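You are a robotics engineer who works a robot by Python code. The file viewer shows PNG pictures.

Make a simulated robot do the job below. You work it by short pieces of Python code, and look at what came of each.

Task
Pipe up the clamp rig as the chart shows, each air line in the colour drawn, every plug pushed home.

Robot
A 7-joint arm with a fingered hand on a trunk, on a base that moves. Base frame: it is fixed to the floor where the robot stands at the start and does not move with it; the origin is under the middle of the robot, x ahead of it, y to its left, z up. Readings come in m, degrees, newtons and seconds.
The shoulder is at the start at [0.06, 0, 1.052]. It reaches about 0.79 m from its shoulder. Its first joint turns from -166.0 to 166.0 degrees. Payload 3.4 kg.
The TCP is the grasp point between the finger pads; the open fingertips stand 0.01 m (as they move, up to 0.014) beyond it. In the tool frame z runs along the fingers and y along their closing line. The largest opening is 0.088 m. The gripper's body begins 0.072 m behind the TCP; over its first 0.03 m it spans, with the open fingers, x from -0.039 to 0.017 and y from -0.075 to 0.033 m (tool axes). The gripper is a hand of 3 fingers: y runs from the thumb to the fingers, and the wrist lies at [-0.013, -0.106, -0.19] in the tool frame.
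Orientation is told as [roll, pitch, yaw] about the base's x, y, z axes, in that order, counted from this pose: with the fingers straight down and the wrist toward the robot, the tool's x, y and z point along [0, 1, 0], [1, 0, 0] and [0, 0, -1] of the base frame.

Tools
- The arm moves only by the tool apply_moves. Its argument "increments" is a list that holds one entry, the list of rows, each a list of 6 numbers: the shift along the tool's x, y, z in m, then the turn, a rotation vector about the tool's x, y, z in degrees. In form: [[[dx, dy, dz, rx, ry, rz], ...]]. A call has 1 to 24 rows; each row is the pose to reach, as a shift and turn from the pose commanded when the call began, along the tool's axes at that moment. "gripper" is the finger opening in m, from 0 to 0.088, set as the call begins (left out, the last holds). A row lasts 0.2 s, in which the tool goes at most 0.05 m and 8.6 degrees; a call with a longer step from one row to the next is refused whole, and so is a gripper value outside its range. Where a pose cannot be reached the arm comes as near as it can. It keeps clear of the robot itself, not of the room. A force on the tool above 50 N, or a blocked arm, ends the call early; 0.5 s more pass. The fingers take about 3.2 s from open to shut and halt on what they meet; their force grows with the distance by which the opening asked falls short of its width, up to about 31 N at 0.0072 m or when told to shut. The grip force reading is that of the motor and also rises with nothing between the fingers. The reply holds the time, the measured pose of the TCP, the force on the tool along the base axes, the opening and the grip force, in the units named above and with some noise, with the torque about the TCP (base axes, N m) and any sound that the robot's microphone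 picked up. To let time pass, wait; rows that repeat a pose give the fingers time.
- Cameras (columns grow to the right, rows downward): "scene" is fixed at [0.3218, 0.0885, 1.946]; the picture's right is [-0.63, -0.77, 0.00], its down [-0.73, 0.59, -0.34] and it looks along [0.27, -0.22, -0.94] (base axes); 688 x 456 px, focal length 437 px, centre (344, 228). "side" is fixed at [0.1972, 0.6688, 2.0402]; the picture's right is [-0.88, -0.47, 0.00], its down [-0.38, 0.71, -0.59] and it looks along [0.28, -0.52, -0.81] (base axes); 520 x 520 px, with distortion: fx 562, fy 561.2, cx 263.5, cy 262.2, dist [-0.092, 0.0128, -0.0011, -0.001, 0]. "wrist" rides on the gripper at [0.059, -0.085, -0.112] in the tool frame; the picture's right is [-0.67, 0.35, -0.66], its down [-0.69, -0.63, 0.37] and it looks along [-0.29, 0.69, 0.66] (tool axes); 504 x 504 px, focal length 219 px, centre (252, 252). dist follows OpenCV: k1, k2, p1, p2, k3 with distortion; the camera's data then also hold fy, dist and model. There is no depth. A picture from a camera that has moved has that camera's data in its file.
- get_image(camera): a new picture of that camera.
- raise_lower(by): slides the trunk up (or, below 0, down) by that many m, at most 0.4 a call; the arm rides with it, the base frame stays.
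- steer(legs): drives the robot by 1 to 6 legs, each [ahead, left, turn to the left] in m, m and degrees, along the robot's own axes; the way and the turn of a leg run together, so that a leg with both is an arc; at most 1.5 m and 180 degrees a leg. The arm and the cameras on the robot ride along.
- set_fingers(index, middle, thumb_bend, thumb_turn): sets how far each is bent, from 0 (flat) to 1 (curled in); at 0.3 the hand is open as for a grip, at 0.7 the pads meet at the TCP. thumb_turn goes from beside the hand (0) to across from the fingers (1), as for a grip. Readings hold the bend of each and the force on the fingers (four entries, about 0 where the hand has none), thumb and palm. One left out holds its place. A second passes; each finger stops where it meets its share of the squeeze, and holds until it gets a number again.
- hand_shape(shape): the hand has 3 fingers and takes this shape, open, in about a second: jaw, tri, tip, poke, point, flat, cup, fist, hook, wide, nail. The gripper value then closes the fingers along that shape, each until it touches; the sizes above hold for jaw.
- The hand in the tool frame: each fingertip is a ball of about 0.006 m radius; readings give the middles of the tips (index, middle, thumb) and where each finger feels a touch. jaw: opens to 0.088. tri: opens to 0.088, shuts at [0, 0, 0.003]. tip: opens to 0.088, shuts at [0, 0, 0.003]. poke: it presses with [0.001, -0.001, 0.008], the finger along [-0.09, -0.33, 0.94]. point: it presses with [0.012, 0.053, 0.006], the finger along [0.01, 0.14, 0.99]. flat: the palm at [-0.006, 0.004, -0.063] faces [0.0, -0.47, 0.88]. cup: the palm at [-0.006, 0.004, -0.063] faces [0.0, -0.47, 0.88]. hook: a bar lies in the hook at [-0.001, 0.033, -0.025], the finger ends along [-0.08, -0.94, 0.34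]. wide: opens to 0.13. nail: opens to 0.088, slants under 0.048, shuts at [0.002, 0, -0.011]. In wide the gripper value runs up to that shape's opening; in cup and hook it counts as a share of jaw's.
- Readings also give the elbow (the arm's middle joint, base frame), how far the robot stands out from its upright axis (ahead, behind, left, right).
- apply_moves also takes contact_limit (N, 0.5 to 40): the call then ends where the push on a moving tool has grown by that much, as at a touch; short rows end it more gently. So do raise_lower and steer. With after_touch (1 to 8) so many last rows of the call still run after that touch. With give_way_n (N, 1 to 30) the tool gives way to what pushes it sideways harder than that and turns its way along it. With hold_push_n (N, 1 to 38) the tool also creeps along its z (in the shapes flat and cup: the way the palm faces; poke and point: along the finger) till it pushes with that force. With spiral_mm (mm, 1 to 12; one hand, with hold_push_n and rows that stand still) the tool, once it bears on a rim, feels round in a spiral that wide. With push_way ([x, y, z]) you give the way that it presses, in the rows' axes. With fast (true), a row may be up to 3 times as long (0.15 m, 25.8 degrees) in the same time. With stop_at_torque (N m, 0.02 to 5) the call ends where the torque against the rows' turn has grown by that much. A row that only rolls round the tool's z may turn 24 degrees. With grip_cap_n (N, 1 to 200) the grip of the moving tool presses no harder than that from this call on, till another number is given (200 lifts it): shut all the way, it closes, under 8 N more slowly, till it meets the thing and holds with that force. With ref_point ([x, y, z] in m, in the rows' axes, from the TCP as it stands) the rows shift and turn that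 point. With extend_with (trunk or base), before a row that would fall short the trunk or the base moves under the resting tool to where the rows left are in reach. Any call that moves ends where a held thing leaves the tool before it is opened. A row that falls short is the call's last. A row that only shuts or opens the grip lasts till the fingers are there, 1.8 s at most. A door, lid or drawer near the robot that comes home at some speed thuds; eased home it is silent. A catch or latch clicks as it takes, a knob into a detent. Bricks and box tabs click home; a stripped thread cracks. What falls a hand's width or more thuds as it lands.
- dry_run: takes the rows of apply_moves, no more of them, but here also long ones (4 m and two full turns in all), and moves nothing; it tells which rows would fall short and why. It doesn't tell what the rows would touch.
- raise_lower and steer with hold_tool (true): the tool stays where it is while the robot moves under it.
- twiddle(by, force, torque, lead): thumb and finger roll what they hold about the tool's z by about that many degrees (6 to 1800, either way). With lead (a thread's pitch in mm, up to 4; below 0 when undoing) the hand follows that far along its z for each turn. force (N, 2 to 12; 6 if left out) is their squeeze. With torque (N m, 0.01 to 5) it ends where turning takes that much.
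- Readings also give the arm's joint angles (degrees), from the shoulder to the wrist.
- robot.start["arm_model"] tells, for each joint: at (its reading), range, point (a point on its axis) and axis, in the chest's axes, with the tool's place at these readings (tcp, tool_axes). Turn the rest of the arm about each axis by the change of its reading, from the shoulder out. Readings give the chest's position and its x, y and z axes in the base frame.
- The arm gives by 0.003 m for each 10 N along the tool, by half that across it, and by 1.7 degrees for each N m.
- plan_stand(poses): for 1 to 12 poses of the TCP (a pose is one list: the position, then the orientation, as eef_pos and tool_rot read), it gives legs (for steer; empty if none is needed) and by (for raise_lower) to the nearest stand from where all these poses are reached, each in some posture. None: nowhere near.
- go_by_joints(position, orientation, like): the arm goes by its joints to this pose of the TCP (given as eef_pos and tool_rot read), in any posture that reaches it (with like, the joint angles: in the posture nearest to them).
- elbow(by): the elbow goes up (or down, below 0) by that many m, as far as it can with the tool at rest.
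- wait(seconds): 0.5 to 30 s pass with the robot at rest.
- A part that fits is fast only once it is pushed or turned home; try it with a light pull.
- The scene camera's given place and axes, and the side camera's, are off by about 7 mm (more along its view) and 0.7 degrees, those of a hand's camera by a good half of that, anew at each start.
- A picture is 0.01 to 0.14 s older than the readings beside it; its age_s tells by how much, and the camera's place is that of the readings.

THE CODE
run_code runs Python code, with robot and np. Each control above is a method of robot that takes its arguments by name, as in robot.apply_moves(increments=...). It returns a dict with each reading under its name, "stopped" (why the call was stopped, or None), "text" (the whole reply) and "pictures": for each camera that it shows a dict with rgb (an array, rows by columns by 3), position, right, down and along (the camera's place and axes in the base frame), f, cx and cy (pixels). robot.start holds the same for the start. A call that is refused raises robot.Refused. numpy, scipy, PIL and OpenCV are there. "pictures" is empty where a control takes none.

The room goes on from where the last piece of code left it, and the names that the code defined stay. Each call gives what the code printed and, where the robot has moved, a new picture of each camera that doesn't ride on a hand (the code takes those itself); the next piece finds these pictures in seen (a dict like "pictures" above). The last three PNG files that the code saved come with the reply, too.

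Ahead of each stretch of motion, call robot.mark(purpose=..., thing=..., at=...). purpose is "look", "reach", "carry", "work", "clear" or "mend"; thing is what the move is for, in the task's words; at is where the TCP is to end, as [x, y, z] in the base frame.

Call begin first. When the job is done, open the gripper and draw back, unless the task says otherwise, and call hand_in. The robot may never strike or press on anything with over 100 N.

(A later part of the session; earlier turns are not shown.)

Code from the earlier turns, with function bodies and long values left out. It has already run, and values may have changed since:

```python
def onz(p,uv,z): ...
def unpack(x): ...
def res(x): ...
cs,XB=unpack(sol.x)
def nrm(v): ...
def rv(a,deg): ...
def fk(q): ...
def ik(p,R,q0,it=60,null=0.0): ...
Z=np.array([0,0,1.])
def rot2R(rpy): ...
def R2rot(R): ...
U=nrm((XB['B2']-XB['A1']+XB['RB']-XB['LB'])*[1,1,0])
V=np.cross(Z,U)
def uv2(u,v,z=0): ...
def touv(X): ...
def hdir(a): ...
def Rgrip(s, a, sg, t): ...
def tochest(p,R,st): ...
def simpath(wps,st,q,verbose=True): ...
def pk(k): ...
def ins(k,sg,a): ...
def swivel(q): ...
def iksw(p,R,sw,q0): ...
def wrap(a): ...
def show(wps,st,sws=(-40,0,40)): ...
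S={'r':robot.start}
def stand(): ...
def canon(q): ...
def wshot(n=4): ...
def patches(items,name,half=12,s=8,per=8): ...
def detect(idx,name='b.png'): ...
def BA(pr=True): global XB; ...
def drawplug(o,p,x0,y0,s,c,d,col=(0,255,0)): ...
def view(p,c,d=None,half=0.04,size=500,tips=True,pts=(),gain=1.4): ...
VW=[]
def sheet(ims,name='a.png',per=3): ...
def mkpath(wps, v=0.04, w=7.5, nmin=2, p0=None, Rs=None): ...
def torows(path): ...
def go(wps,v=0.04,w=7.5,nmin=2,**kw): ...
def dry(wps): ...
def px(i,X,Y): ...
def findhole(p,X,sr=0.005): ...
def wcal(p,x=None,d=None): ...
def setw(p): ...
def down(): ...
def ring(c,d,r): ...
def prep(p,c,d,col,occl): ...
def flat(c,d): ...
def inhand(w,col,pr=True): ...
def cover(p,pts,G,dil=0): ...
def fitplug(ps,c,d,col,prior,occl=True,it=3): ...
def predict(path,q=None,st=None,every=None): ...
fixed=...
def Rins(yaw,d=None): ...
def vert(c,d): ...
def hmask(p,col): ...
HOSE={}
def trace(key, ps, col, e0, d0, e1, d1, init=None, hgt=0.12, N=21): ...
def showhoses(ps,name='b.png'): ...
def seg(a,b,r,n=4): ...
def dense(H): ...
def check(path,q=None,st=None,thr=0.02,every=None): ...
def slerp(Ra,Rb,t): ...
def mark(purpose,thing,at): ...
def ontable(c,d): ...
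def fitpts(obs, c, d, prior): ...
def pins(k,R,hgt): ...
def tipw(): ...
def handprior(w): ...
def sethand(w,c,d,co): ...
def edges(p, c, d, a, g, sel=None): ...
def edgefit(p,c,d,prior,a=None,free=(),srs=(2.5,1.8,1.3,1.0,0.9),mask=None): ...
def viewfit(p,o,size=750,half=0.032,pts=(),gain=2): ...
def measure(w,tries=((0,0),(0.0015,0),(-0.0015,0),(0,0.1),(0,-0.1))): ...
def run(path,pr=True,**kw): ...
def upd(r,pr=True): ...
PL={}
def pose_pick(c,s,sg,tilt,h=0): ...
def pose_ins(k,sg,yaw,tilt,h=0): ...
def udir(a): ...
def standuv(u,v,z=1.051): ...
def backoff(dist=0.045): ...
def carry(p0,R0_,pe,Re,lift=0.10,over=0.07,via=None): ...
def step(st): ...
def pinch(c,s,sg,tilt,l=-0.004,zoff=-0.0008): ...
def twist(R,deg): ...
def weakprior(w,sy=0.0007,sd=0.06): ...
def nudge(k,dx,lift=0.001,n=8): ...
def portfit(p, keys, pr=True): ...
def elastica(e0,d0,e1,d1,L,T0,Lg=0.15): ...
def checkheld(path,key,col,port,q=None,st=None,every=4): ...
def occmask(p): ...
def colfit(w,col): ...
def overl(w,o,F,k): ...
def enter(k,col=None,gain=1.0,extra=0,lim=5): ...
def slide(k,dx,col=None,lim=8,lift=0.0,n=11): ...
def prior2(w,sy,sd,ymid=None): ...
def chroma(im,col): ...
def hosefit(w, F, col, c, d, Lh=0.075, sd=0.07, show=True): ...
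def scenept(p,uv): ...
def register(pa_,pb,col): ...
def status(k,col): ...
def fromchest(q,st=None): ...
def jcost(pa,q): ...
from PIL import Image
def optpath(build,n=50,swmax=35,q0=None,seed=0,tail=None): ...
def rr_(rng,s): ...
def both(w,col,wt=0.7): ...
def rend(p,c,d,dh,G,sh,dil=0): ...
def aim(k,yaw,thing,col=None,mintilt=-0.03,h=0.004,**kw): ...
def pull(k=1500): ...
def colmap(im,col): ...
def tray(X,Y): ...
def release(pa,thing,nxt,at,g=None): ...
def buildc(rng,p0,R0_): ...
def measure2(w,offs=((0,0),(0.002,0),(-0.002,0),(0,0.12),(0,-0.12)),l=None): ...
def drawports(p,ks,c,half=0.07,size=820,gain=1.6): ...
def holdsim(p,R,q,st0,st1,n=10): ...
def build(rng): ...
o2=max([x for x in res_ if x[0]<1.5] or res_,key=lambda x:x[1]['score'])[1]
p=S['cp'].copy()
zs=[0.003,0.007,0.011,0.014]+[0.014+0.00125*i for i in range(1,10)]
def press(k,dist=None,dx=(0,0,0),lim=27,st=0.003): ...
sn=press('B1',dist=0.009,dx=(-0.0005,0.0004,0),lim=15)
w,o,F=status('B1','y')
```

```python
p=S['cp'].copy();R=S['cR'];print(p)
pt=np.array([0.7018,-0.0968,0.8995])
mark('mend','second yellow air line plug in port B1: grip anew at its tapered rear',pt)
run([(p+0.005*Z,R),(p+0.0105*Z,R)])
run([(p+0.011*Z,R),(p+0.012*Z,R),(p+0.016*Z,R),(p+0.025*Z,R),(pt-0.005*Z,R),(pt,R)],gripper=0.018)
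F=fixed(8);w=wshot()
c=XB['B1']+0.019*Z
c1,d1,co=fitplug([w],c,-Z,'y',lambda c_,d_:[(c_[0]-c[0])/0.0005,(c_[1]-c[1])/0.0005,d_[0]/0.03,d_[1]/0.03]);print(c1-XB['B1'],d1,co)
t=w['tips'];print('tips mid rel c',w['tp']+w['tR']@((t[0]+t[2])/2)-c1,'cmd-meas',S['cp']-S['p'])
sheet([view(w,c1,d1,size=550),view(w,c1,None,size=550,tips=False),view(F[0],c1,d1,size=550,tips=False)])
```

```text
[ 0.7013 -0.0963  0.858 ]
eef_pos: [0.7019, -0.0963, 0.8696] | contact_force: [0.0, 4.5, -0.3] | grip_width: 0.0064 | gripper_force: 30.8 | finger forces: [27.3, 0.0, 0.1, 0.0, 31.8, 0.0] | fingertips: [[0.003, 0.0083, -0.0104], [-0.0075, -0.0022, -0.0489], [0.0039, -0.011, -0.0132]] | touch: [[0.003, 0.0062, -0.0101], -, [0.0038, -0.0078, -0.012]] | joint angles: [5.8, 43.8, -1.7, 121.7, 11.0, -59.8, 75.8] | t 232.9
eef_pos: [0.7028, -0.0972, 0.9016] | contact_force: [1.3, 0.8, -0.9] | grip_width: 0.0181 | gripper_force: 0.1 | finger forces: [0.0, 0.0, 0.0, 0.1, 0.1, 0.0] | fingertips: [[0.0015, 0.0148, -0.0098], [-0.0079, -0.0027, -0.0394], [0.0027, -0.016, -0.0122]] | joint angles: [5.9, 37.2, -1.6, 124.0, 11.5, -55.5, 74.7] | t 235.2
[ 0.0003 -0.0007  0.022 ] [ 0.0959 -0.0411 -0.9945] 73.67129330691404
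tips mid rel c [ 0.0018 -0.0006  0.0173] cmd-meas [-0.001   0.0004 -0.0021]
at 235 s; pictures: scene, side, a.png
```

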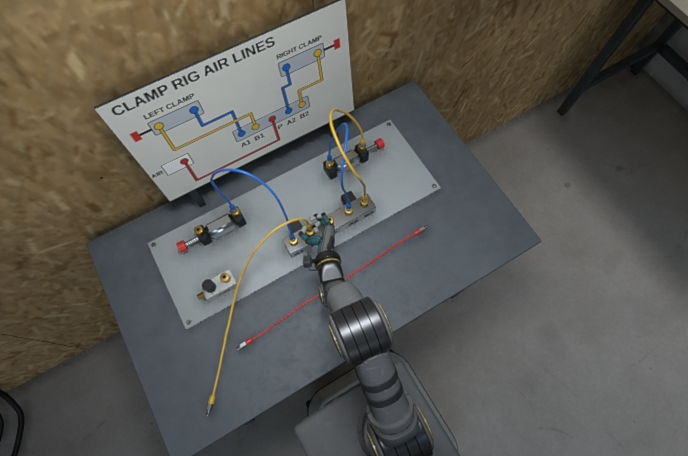

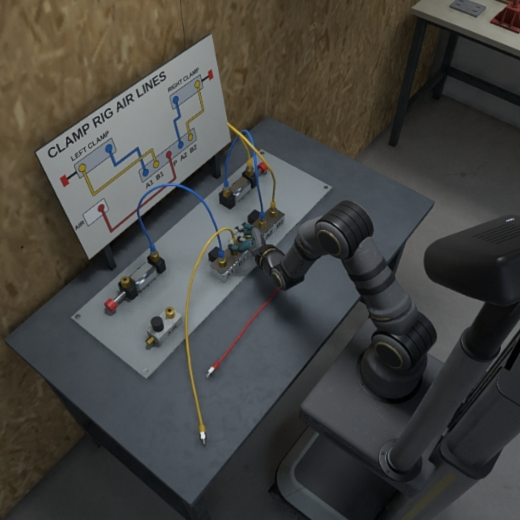

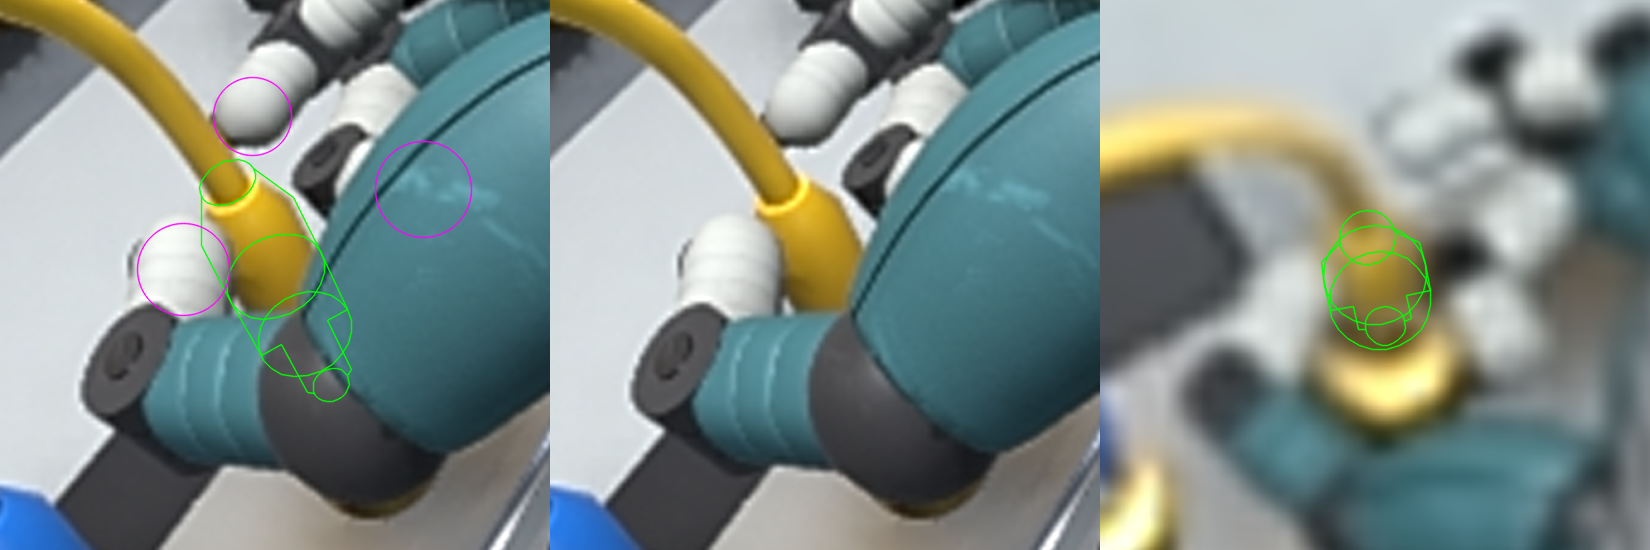

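```python
n0=len(VW)
sheet([view(w,XB['B1']+0.036*Z,None,size=800,half=0.022,gain=1.5,pts=[XB['B1']+z*Z for z in (0.035,0.04,0.045)])],per=1);print(n0,w['tp']+w['tR']@((t[0]+t[2])/2)-XB['B1'])
```

```text
287 [ 0.0021 -0.0014  0.0394]
at 235 s; pictures: a.png
```

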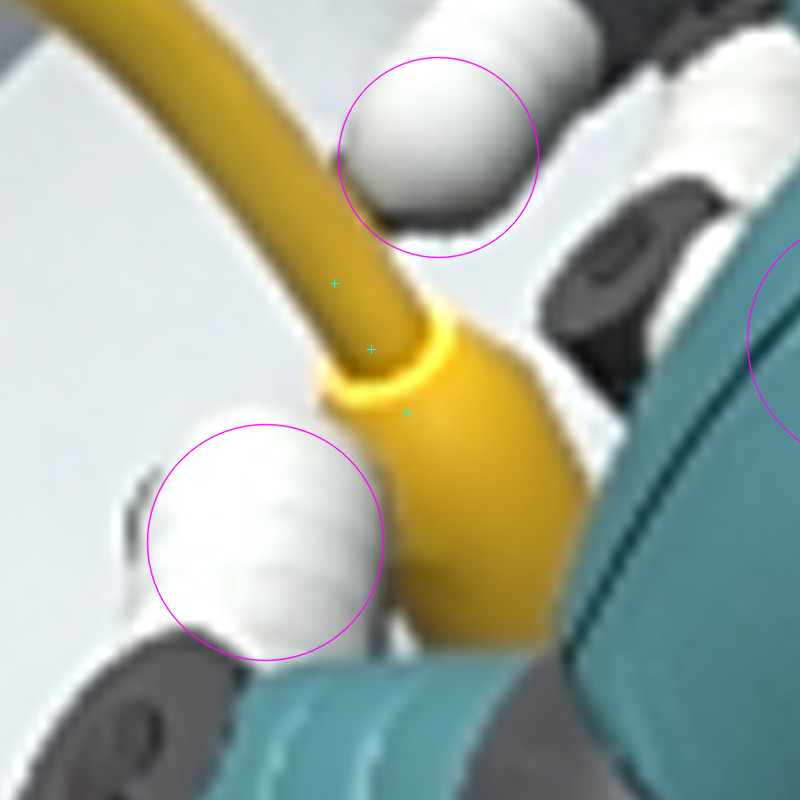

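```python
p=S['cp']+np.array([-0.001,0.0007,-0.003]);R=S['cR']
r=run([(p,R),(p,R)],gripper=0.0,grip_cap_n=200);print(r['text'])
w=wshot();t=w['tips']
sheet([view(w,XB['B1']+0.036*Z,None,size=800,half=0.022,gain=1.5,pts=[XB['B1']+z*Z for z in (0.035,0.04,0.045)])],per=1);print(w['tp']+w['tR']@((t[0]+t[2])/2)-XB['B1'])
```

```text
eef_pos: [0.7005, -0.0965, 0.8988] | contact_force: [1.3, 1.2, 0.8] | grip_width: 0.008 | gripper_force: 23.1 | finger forces: [5.8, 0.1, 0.1, 0.1, 5.0, 0.1] | fingertips: [[0.0032, 0.007, -0.0108], [-0.0079, -0.0027, -0.0394], [0.0019, -0.0127, -0.0122]] | touch: [[0.0004, 0.0028, -0.0077], -, [-0.0002, -0.0088, -0.0107]] | joint angles: [5.9, 37.7, -1.6, 124.2, 11.4, -56.3, 74.9] | t 236.1
clock: 236.1
eef_pos: [0.7005, -0.0965, 0.8988]
tool_rot: [70.0, -0.2, -77.8]
contact_force: [1.3, 1.2, 0.8]
torque: [0.0, 0.04, 0.0]
grip_width: 0.008
gripper_force: 23.1
shape: nail
bend: [0.75, 0.93, 0.5, 1.0]
finger forces: [5.8, 0.1, 0.1, 0.1, 5.0, 0.1]
fingertips: [[0.0032, 0.007, -0.0108], [-0.0079, -0.0027, -0.0394], [0.0019, -0.0127, -0.0122]]
touch: [[0.0004, 0.0028, -0.0077], -, [-0.0002, -0.0088, -0.0107]]
joint angles: [5.9, 37.7, -1.6, 124.2, 11.4, -56.3, 74.9]
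elbow: [0.3779, 0.0076, 1.2338]
joints allow a turn about the tool's z of: [240.0, -320.0]
trunk travel left (down, up): [-0.523, 0.067]
robot x, y, heading: [0.1421, 0.0705, -9.3]
stands out: [0.589, 0.27, 0.281, 0.266]
chest position: [0.139, 0.0681, 1.05]
chest axes: [[0.9869, -0.1612, 0.0001], [0.1612, 0.9869, -0.0004], [-0.0001, 0.0004, 1.0]]
[-0.001   0.0015  0.0371]
at 236 s; pictures: scene, side, a.png
```

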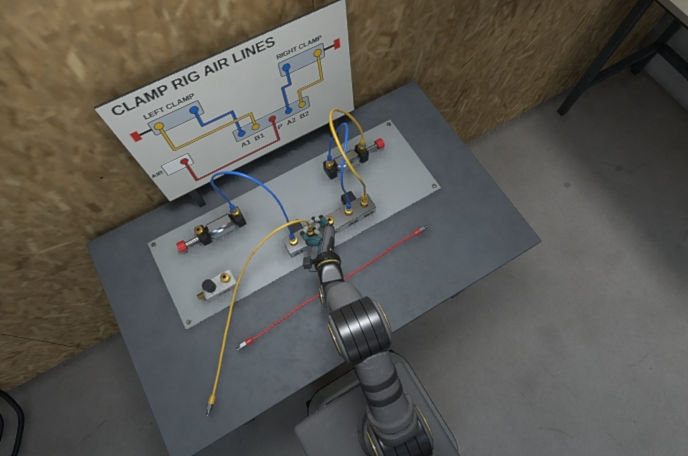

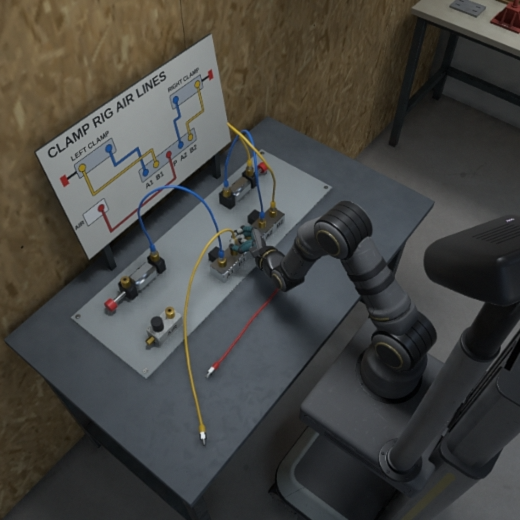

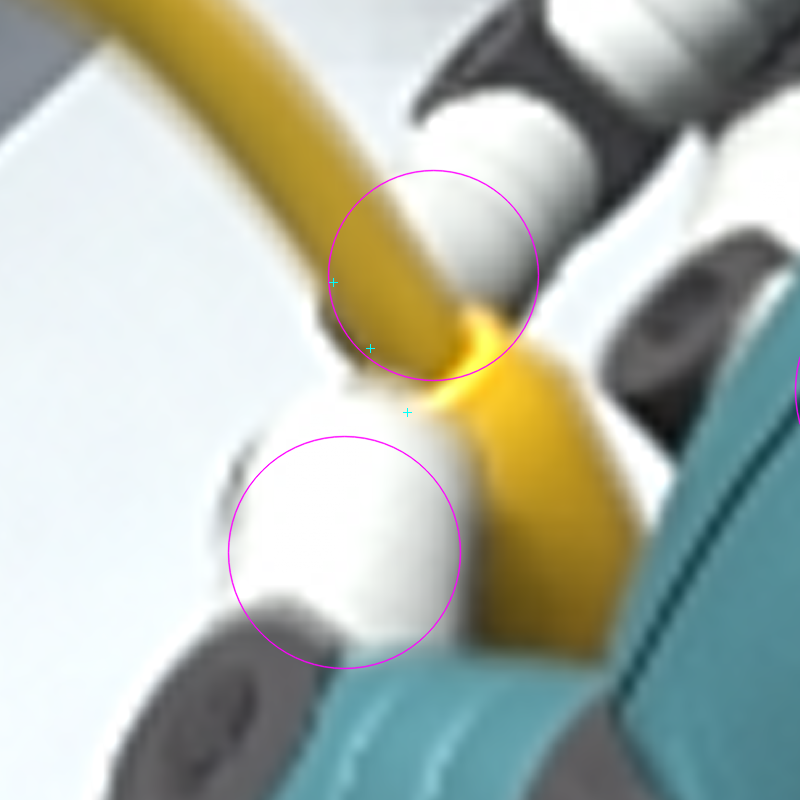

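```python
p=S['cp'].copy();R=S['cR']
mark('work','second yellow air line plug into manifold port B1',p-0.008*Z)
r=run([(p,R)]+[(p-0.0028*i*Z,R) for i in range(1,9)],contact_limit=34)
w=wshot();t=w['tips'];F=fixed()
sheet([view(w,XB['B1']+0.026*Z,None,size=800,half=0.03,gain=1.5,pts=[XB['B1']+z*Z for z in (0,0.035,0.04,0.045)])],per=1);print(w['tp']+w['tR']@((t[0]+t[2])/2)-XB['B1'])
```

```text
eef_pos: [0.7043, -0.0973, 0.8951] | contact_force: [-1.4, 2.4, 8.2] | grip_width: 0.0042 | gripper_force: 31.0 | finger forces: [27.3, 0.1, 0.1, 0.1, 26.6, 0.0] | fingertips: [[0.0026, 0.0061, -0.0116], [-0.0066, -0.0021, -0.049], [0.0048, -0.0107, -0.0132]] | touch: [[0.0014, 0.0035, -0.0092], -, [0.0033, -0.0064, -0.0136]] | joint angles: [5.9, 39.8, -1.5, 123.0, 11.3, -58.4, 74.8] | heard: snap | stopped in row 9: the force on the tool changed by as much as was asked; the commanded pose now lies on the row's line, as far along as the tool got | t 239.1
[0.0024 0.0002 0.0346]
at 239 s; pictures: scene, side, a.png
```

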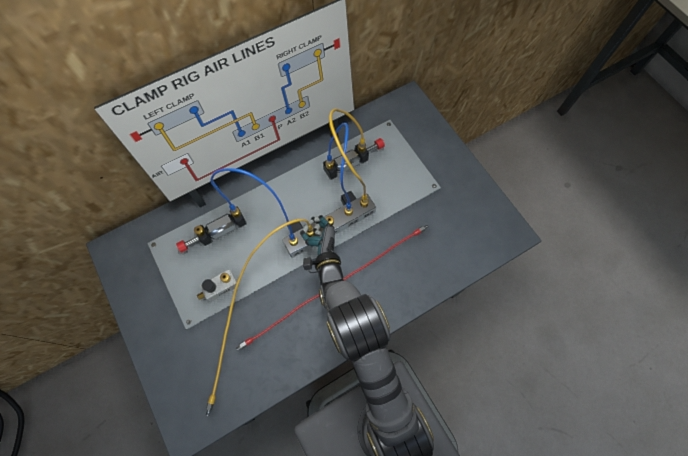

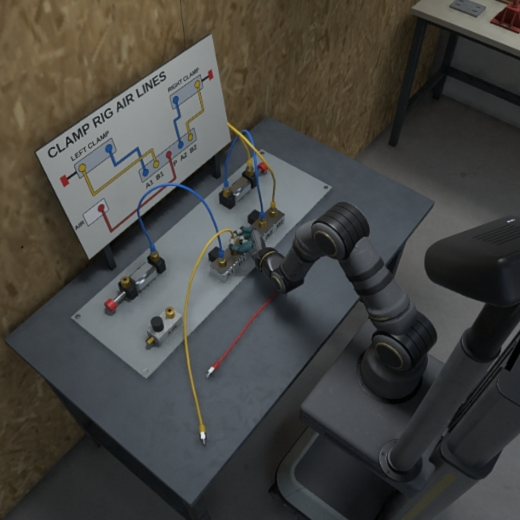

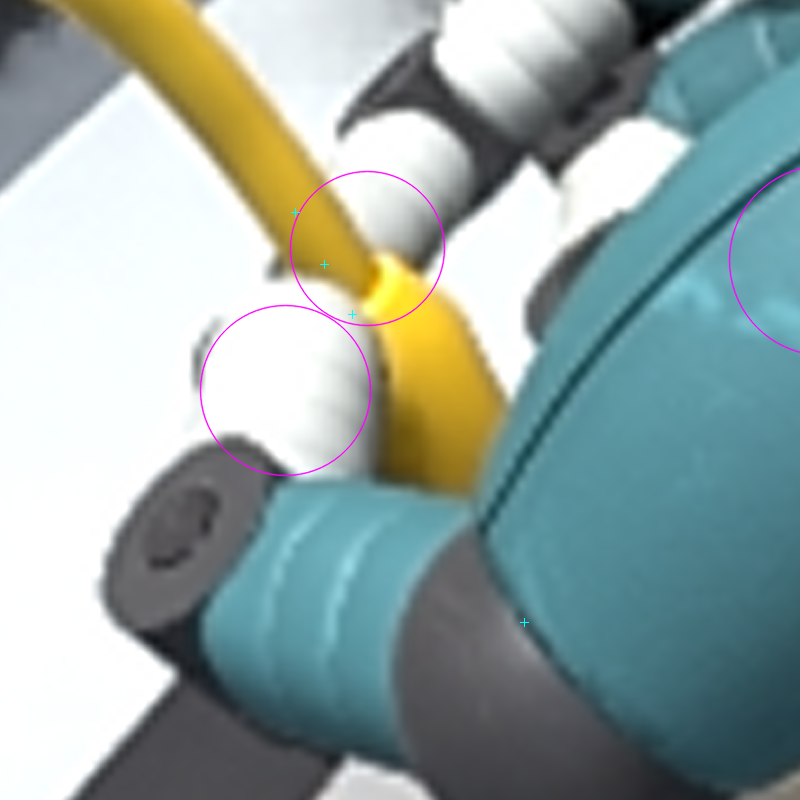

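```python
S['cp']=np.array([0.7012,-0.0963,0.891])
r=pull(1700)
w=wshot();t=w['tips'];F=fixed(8);print('cmd-meas',S['cp']-S['p'])
c0=onz(F[0],np.array([211.,404.]),0.807)
c,s,co=fitplug(F,c0,-udir(40),'yf',ontable,occl=False);print(touv(c),s,np.degrees(np.arctan2(-s@V,-s@U)),co)
PL['Y2L']=(c,nrm(s*[1,1,0]))
trace('Y2',F,'y',XB['B1']+0.015*Z,-Z,c,s,hgt=0.07);trace('B1',F,'b',XB['A1']+0.014*Z,-Z,XB['LA']+0.014*Z,-Z,init=HOSE['B1'][1:-1]);showhoses(F)
print(np.array([touv(x) for x in HOSE['Y2']])[::2])
sheet([view(w,XB['B1']+0.026*Z,None,size=550,half=0.03,gain=1.5,pts=[XB['B1']+z*Z for z in (0,0.035,0.04,0.045)])]+[view(p,c,s,half=0.06,size=550,tips=False) for p in F])
```

```text
eef_pos: [0.7045, -0.096, 0.8956] | contact_force: [-2.5, 1.0, -0.3] | mean force: [-2.22, 1.75, -0.06] | grip_width: 0.0036 | gripper_force: 31.0 | finger forces: [13.0, 0.1, 0.1, 0.0, 15.3, 0.1] | fingertips: [[0.0026, 0.0061, -0.0116], [-0.0066, -0.0021, -0.049], [0.0044, -0.0092, -0.0131]] | touch: [[0.0018, 0.0025, -0.0115], -, [0.0033, -0.006, -0.0125]] | joint angles: [6.0, 39.2, -1.4, 123.2, 11.3, -57.8, 74.8] | t 240.2
cmd-meas [-0.0033 -0.0003  0.0032]
[-0.4749 -0.2479  0.8074] [-0.6357  0.7716 -0.0235] 49.082808601950354 6.150753659648962
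Y2 cost 31 top 0.982
B1 cost 19 top 1.108
[[-0.0599  0.0003  0.863 ]
 [-0.0642  0.0038  0.9324]
 [-0.1033  0.003   0.9745]
 [-0.1607 -0.004   0.9798]
 [-0.2129 -0.0133  0.9549]
 [-0.2565 -0.0263  0.9173]
 [-0.2959 -0.0459  0.8782]
 [-0.3343 -0.077   0.8463]
 [-0.3717 -0.1173  0.8252]
 [-0.4077 -0.1625  0.8137]
 [-0.4432 -0.2093  0.8089]
 [-0.488  -0.263   0.807 ]]
at 240 s; pictures: scene, side, b.png, a.png
```

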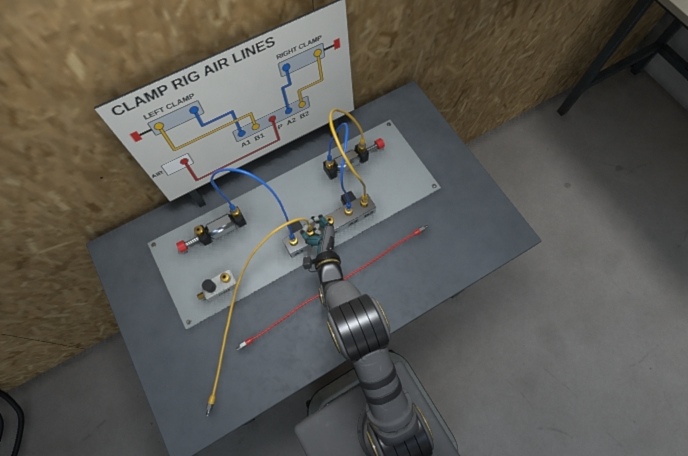

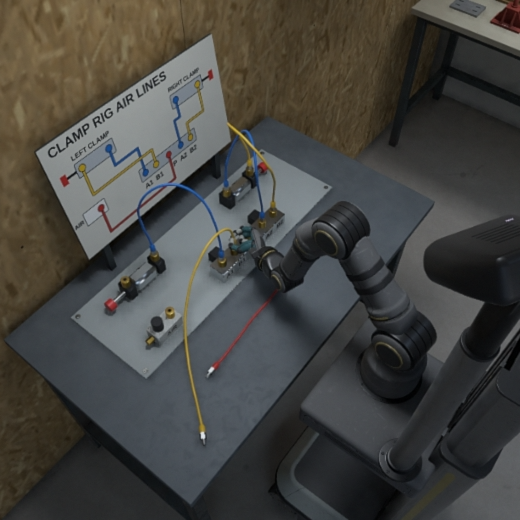

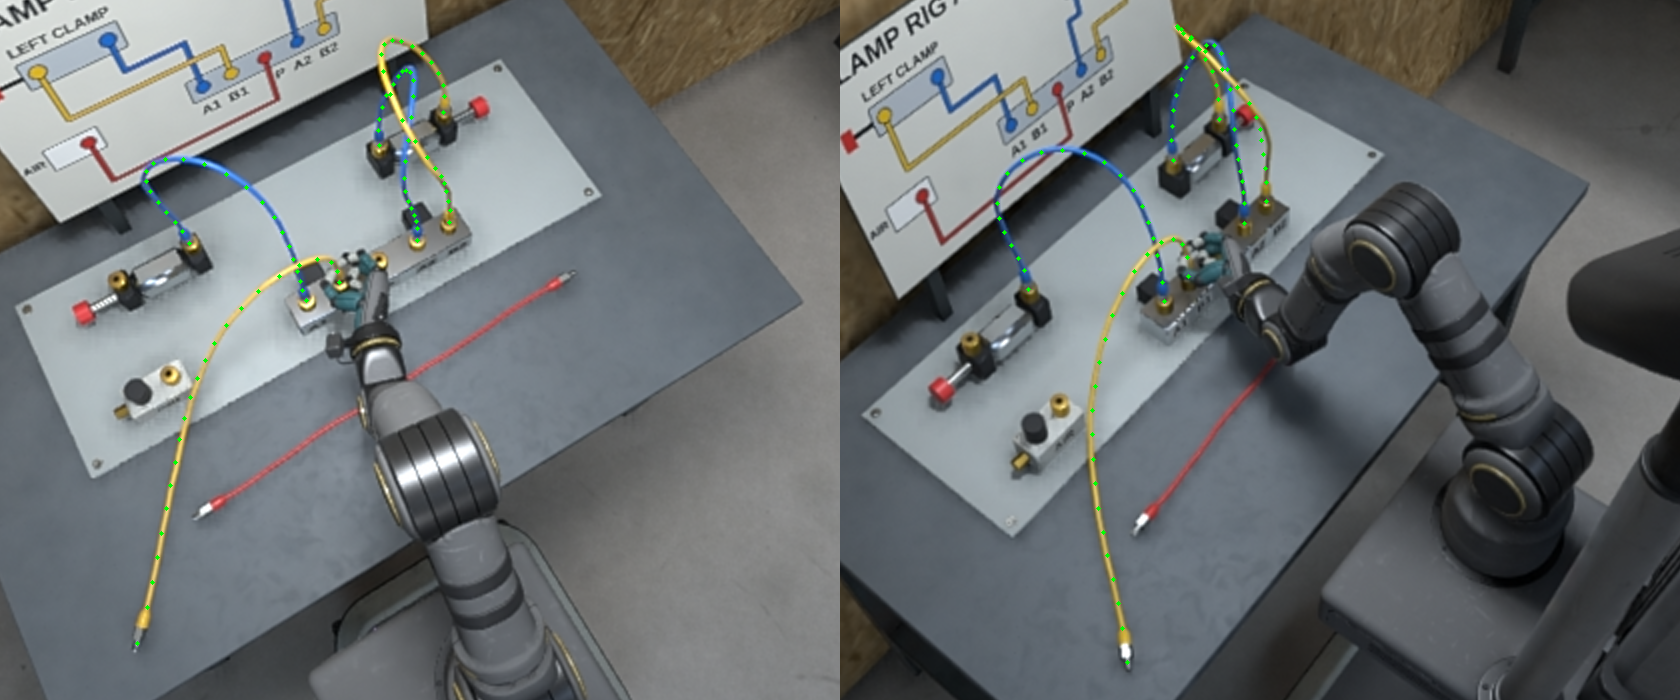

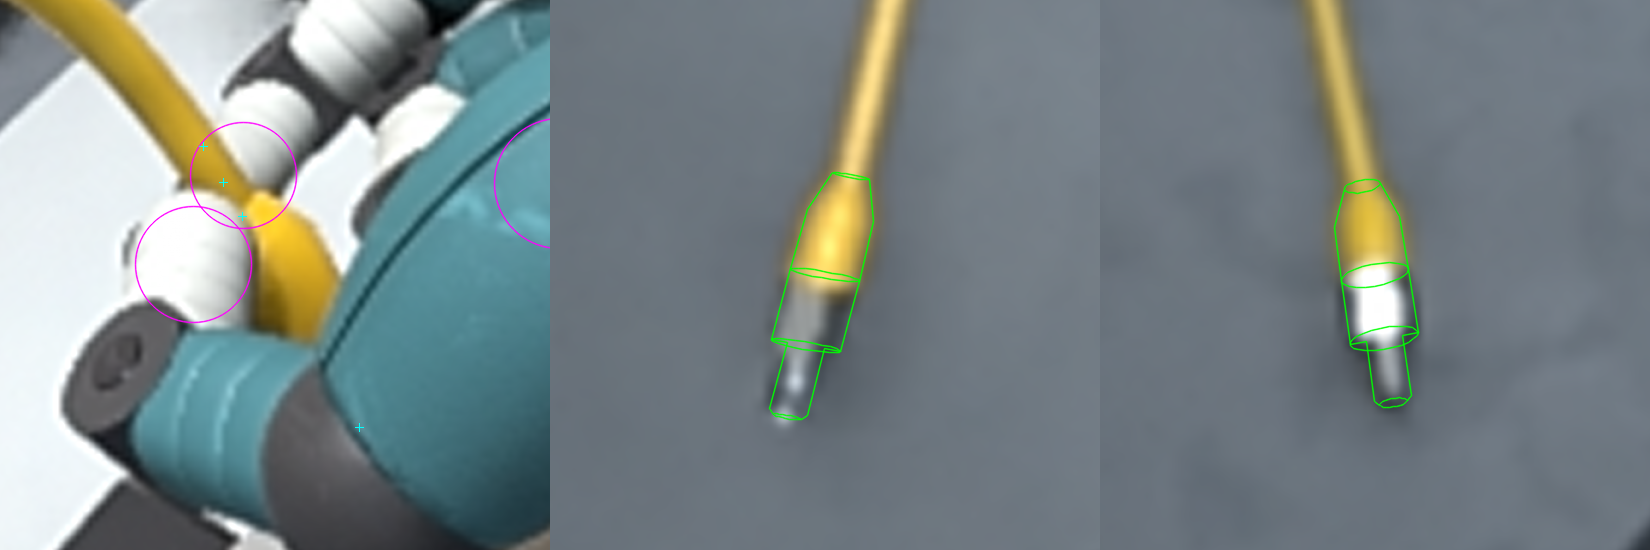

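```python
S['cp']=np.array([0.7040,-0.0963,0.8956])
p=S['cp']+np.array([-0.0008,0.0004,0.0035])
r=run([(p-0.0015*Z,S['cR'])]+[(p,S['cR'])]*3);print('cmd-meas',S['cp']-S['p'])
w=wshot()
sheet([view(w,XB['B1']+0.026*Z,None,size=550,half=0.03,gain=1.5,pts=[XB['B1']+z*Z for z in (0,0.035,0.04,0.045)])],per=1)
c,s=PL['Y2L'];c=c+0.001*s;s=-udir(50);PL['Y2L']=(c,s);pg,Rp=pose_pick(c,s,1,20)
def build(rng):
    a=backoff(0.09)+0.03*Z-0.02*U;b=pg+0.09*Z;g=rng.uniform(0.3,0.9);A,ra=rr_(rng,8)
    vp=uv2(-0.25+rng.normal(0,0.04),-0.15+rng.normal(0,0.02),0.93+rng.normal(0,0.02))
    return mkpath([(backoff(),S['cR']),(a,slerp(S['cR'],Rp,0.12)),(vp,A@slerp(S['cR'],Rp,g)),(b,Rp),(pg+0.035*Z,Rp)]),(round(g,2),ra,touv(vp))
out=optpath(build,30,tail=[(pg,Rp)])
for b in out[:3]: check(b[1],every=3 if b is out[0] else None,thr=0.03)
```

```text
eef_pos: [0.7061, -0.0963, 0.8985] | contact_force: [-2.0, 0.5, -5.9] | mean force: [-2.39, 1.37, -7.09] | grip_width: 0.0 | gripper_force: 30.5 | finger forces: [3.4, 0.1, 0.0, 0.1, 5.5, 0.1] | fingertips: [[0.0035, 0.0059, -0.0103], [-0.0071, -0.0017, -0.0496], [0.0052, -0.0081, -0.0124]] | touch: [[0.0008, 0.0016, -0.0099], -, [0.0015, -0.0061, -0.0106]] | joint angles: [6.1, 38.4, -1.4, 123.5, 11.3, -57.4, 74.8] | t 241.4
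cmd-meas [-0.0029  0.0004  0.0006]
2993 n21 (0.71, array([ 2., -8., -2.]), array([-0.2564, -0.1392,  0.9343])) [-30.  36.  10. 122. -59. -21.  56.] sw -6 mm 50 dq 13
3059 n21 (0.51, array([13.,  7.,  9.]), array([-0.2481, -0.1317,  0.9374])) [-29.  36.  11. 122. -58. -21.  55.] sw -7 mm 52 dq 13
3112 n22 (0.74, array([-6., -4., -3.]), array([-0.2335, -0.1291,  0.9274])) [-30.  36.  10. 122. -59. -21.  56.] sw -6 mm 52 dq 13
3151 n21 (0.68, array([-1.,  5.,  1.]), array([-0.2714, -0.1428,  0.9561])) [-28.  36.  12. 122. -58. -20.  55.] sw -7 mm 52 dq 13
 row 2 [ 11.  27.  -7. 140.  -9. -63.  78.] elbow z 1.27 sw 3
 row 5 [ 11.  21. -10. 145. -30. -65.  71.] elbow z 1.28 sw 4
 row 8 [  8.  17. -10. 145. -46. -62.  65.] elbow z 1.29 sw 3
 row 11 [  2.  12.  -7. 145. -57. -54.  61.] elbow z 1.30 sw 1
 row 14 [ -9.   9.   1. 142. -65. -39.  64.] elbow z 1.30 sw -0
 row 17 [-20.  16.  12. 131. -76. -23.  76.] elbow z 1.29 sw -3
 row 20 [-27.  29.  14. 123. -71. -18.  69.] elbow z 1.26 sw -7
 err 0.000 margin 2 maxdq 12 | hoseY2/thumb 11@0; hoseY2/index 12@0; hoseB1/thumb 23@0; hoseY2/middle 24@0
 row 20 [-26.  29.  15. 123. -71. -18.  68.] elbow z 1.26 sw -7
 err 0.000 margin 2 maxdq 12 | hoseY2/thumb 11@0; hoseY2/index 12@0; hoseB1/thumb 23@0; hoseY2/middle 24@0
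 row 21 [-27.  29.  14. 123. -71. -18.  69.] elbow z 1.26 sw -7
 err 0.000 margin 3 maxdq 12 | hoseY2/thumb 11@0; hoseY2/index 12@0; hoseB1/thumb 23@0; hoseY2/middle 24@0
at 241 s; pictures: scene, side, a.png
```

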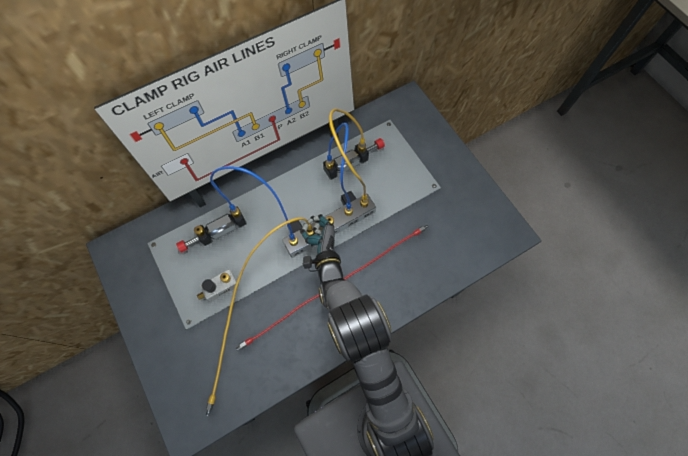

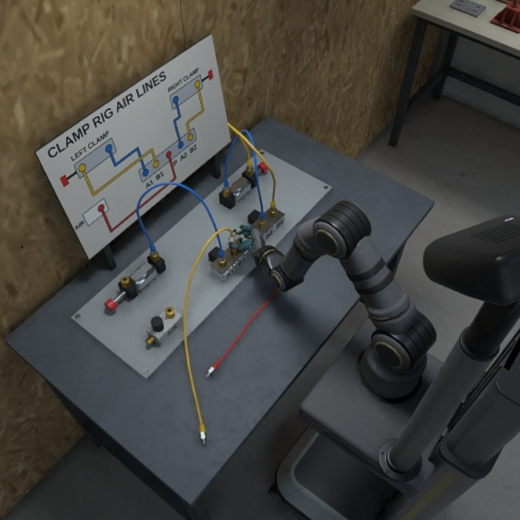

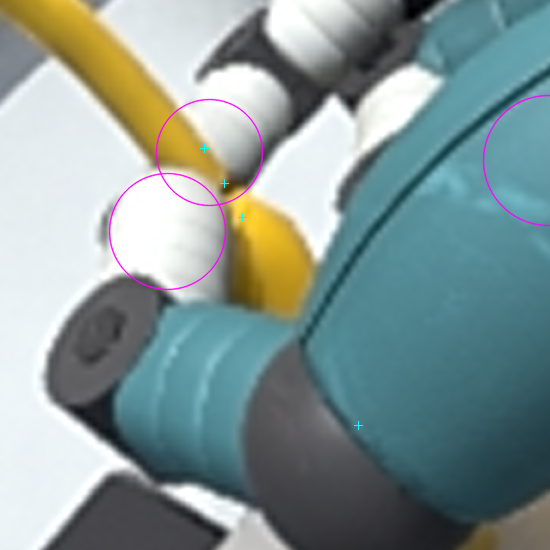

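```python
import re,ast
def synccmd():
    t_=robot.dry_run(increments=[[[0,0,0,0,0,0]]])['text']
    m=re.search(r'base frame\): (\[\[.*?\]\])',t_);T=np.array(ast.literal_eval(m.group(1)))
    p=(T-np.array(S['r']['fingertips'])@S['cR'].T).mean(0);print('cmd est change',p-S['cp'],'vs meas',p-S['p']);S['cp']=p
synccmd()
def build(rng):
    a=backoff(0.07)+0.02*Z-0.03*U;b=pg+0.09*Z;g=rng.uniform(0.5,0.9);A,ra=rr_(rng,6)
    vp=uv2(-0.25+rng.normal(0,0.02),-0.115+rng.normal(0,0.006),0.93+rng.normal(0,0.01))
    return mkpath([(backoff(0.04),S['cR']),(a,slerp(S['cR'],Rp,0.2)),(vp,A@slerp(S['cR'],Rp,g)),(b,Rp),(pg+0.035*Z,Rp)]),(round(g,2),ra,touv(vp))
out=optpath(build,12,tail=[(pg,Rp)])
pa=out[0][1];check(pa,every=3,thr=0.03);check(pa[4:],q=check(pa[:4],thr=0),thr=0.04)
```

```text
cmd est change [ 0.0005 -0.0014  0.0029] vs meas [-0.0024 -0.001   0.0035]
2834 n20 (0.55, array([-4.,  2.,  5.]), array([-0.2481, -0.1195,  0.9208])) [-29.  36.  11. 122. -59. -21.  56.] sw -6 mm 54 dq 13
2878 n20 (0.68, array([ 4., -7., -4.]), array([-0.2587, -0.122 ,  0.9474])) [-30.  36.  10. 122. -59. -21.  56.] sw -6 mm 53 dq 13
3093 n21 (0.62, array([-4., -1.,  5.]), array([-0.2201, -0.1226,  0.9451])) [-30.  36.  10. 122. -59. -21.  56.] sw -6 mm 54 dq 13
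3113 n22 (0.79, array([-4., -8., -4.]), array([-0.2492, -0.129 ,  0.9278])) [-31.  36.   9. 122. -59. -21.  56.] sw -6 mm 54 dq 13
 row 2 [ 11.  29.  -7. 136. -11. -61.  77.] elbow z 1.26 sw 3
 row 5 [ 11.  23. -10. 139. -33. -60.  73.] elbow z 1.28 sw 4
 row 8 [  6.  17.  -8. 141. -47. -54.  68.] elbow z 1.29 sw 2
 row 11 [ -2.  12.  -3. 142. -56. -43.  66.] elbow z 1.30 sw 1
 row 14 [-12.  11.   6. 138. -65. -31.  70.] elbow z 1.30 sw -1
 row 17 [-23.  22.  15. 126. -79. -19.  79.] elbow z 1.28 sw -6
 row 19 [-26.  29.  14. 123. -71. -18.  68.] elbow z 1.26 sw -7
 err 0.000 margin 5 maxdq 11 | hoseY2/thumb 9@0; hoseY2/index 13@0; hoseB1/thumb 23@0; hoseY2/middle 24@0
 row 3 [ 12.  27.  -8. 137. -20. -61.  76.] elbow z 1.27 sw 4
 err 0.000 margin 10 maxdq 11 | 
 row 15 [-26.  29.  14. 123. -71. -18.  68.] elbow z 1.26 sw -7
 err 0.000 margin 5 maxdq 7 | hoseY2/thumb 28@15; hoseY2/index 29@15; table/thumb 31@15; table/index 31@15; hoseY2/middle 39@15
at 241 s; pictures: scene, side
```

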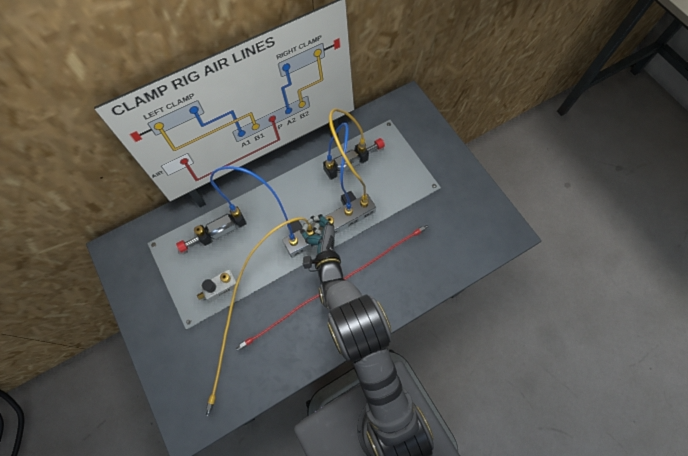

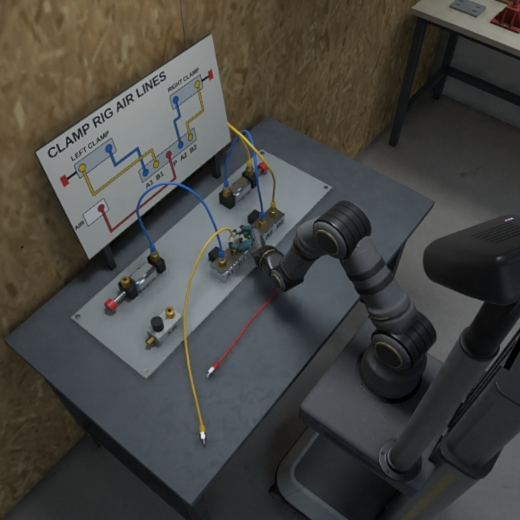

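```python
release(pa,'second yellow air line plug at manifold port B1','second yellow air line, free plug',pg)
print('cmd-meas',S['cp']-S['p'])
w=wshot();F=fixed(8);c,s=PL['Y2L']
n0=len(VW);print(n0)
sheet([view(w,c,s,size=550),view(w,c,None,size=550,tips=False),Image.fromarray(w['rgb']).resize((550,550))]+[view(p,c,s,size=550,tips=False) for p in F]+[view(F[1],XB['B1']-0.02*U,None,size=550,half=0.06,tips=False)])
```

```text
eef_pos: [0.702, -0.0983, 0.901] | contact_force: [0.5, 0.2, 0.5] | grip_width: 0.0283 | gripper_force: 0.1 | finger forces: [0.1, 0.0, 0.1, 0.1, 0.0, 0.0] | fingertips: [[0.0018, 0.0205, -0.0099], [-0.0084, -0.0029, -0.0403], [0.0011, -0.0208, -0.0106]] | joint angles: [6.2, 38.0, -1.5, 124.1, 11.0, -57.7, 74.9] | t 242.5
eef_pos: [0.5142, 0.3599, 0.8354] | contact_force: [0.2, -1.3, 0.5] | grip_width: 0.0277 | gripper_force: 0.0 | finger forces: [0.0, 0.0, 0.1, 0.1, 0.0, 0.0] | fingertips: [[0.0018, 0.0205, -0.0099], [-0.0081, -0.0035, -0.0397], [0.0008, -0.0204, -0.0125]] | joint angles: [-26.2, 28.9, 15.0, 123.1, -71.4, -17.4, 70.2] | t 247.1
cmd-meas [ 0.0027 -0.0057 -0.0038]
294
at 247 s; pictures: scene, side, a.png
```

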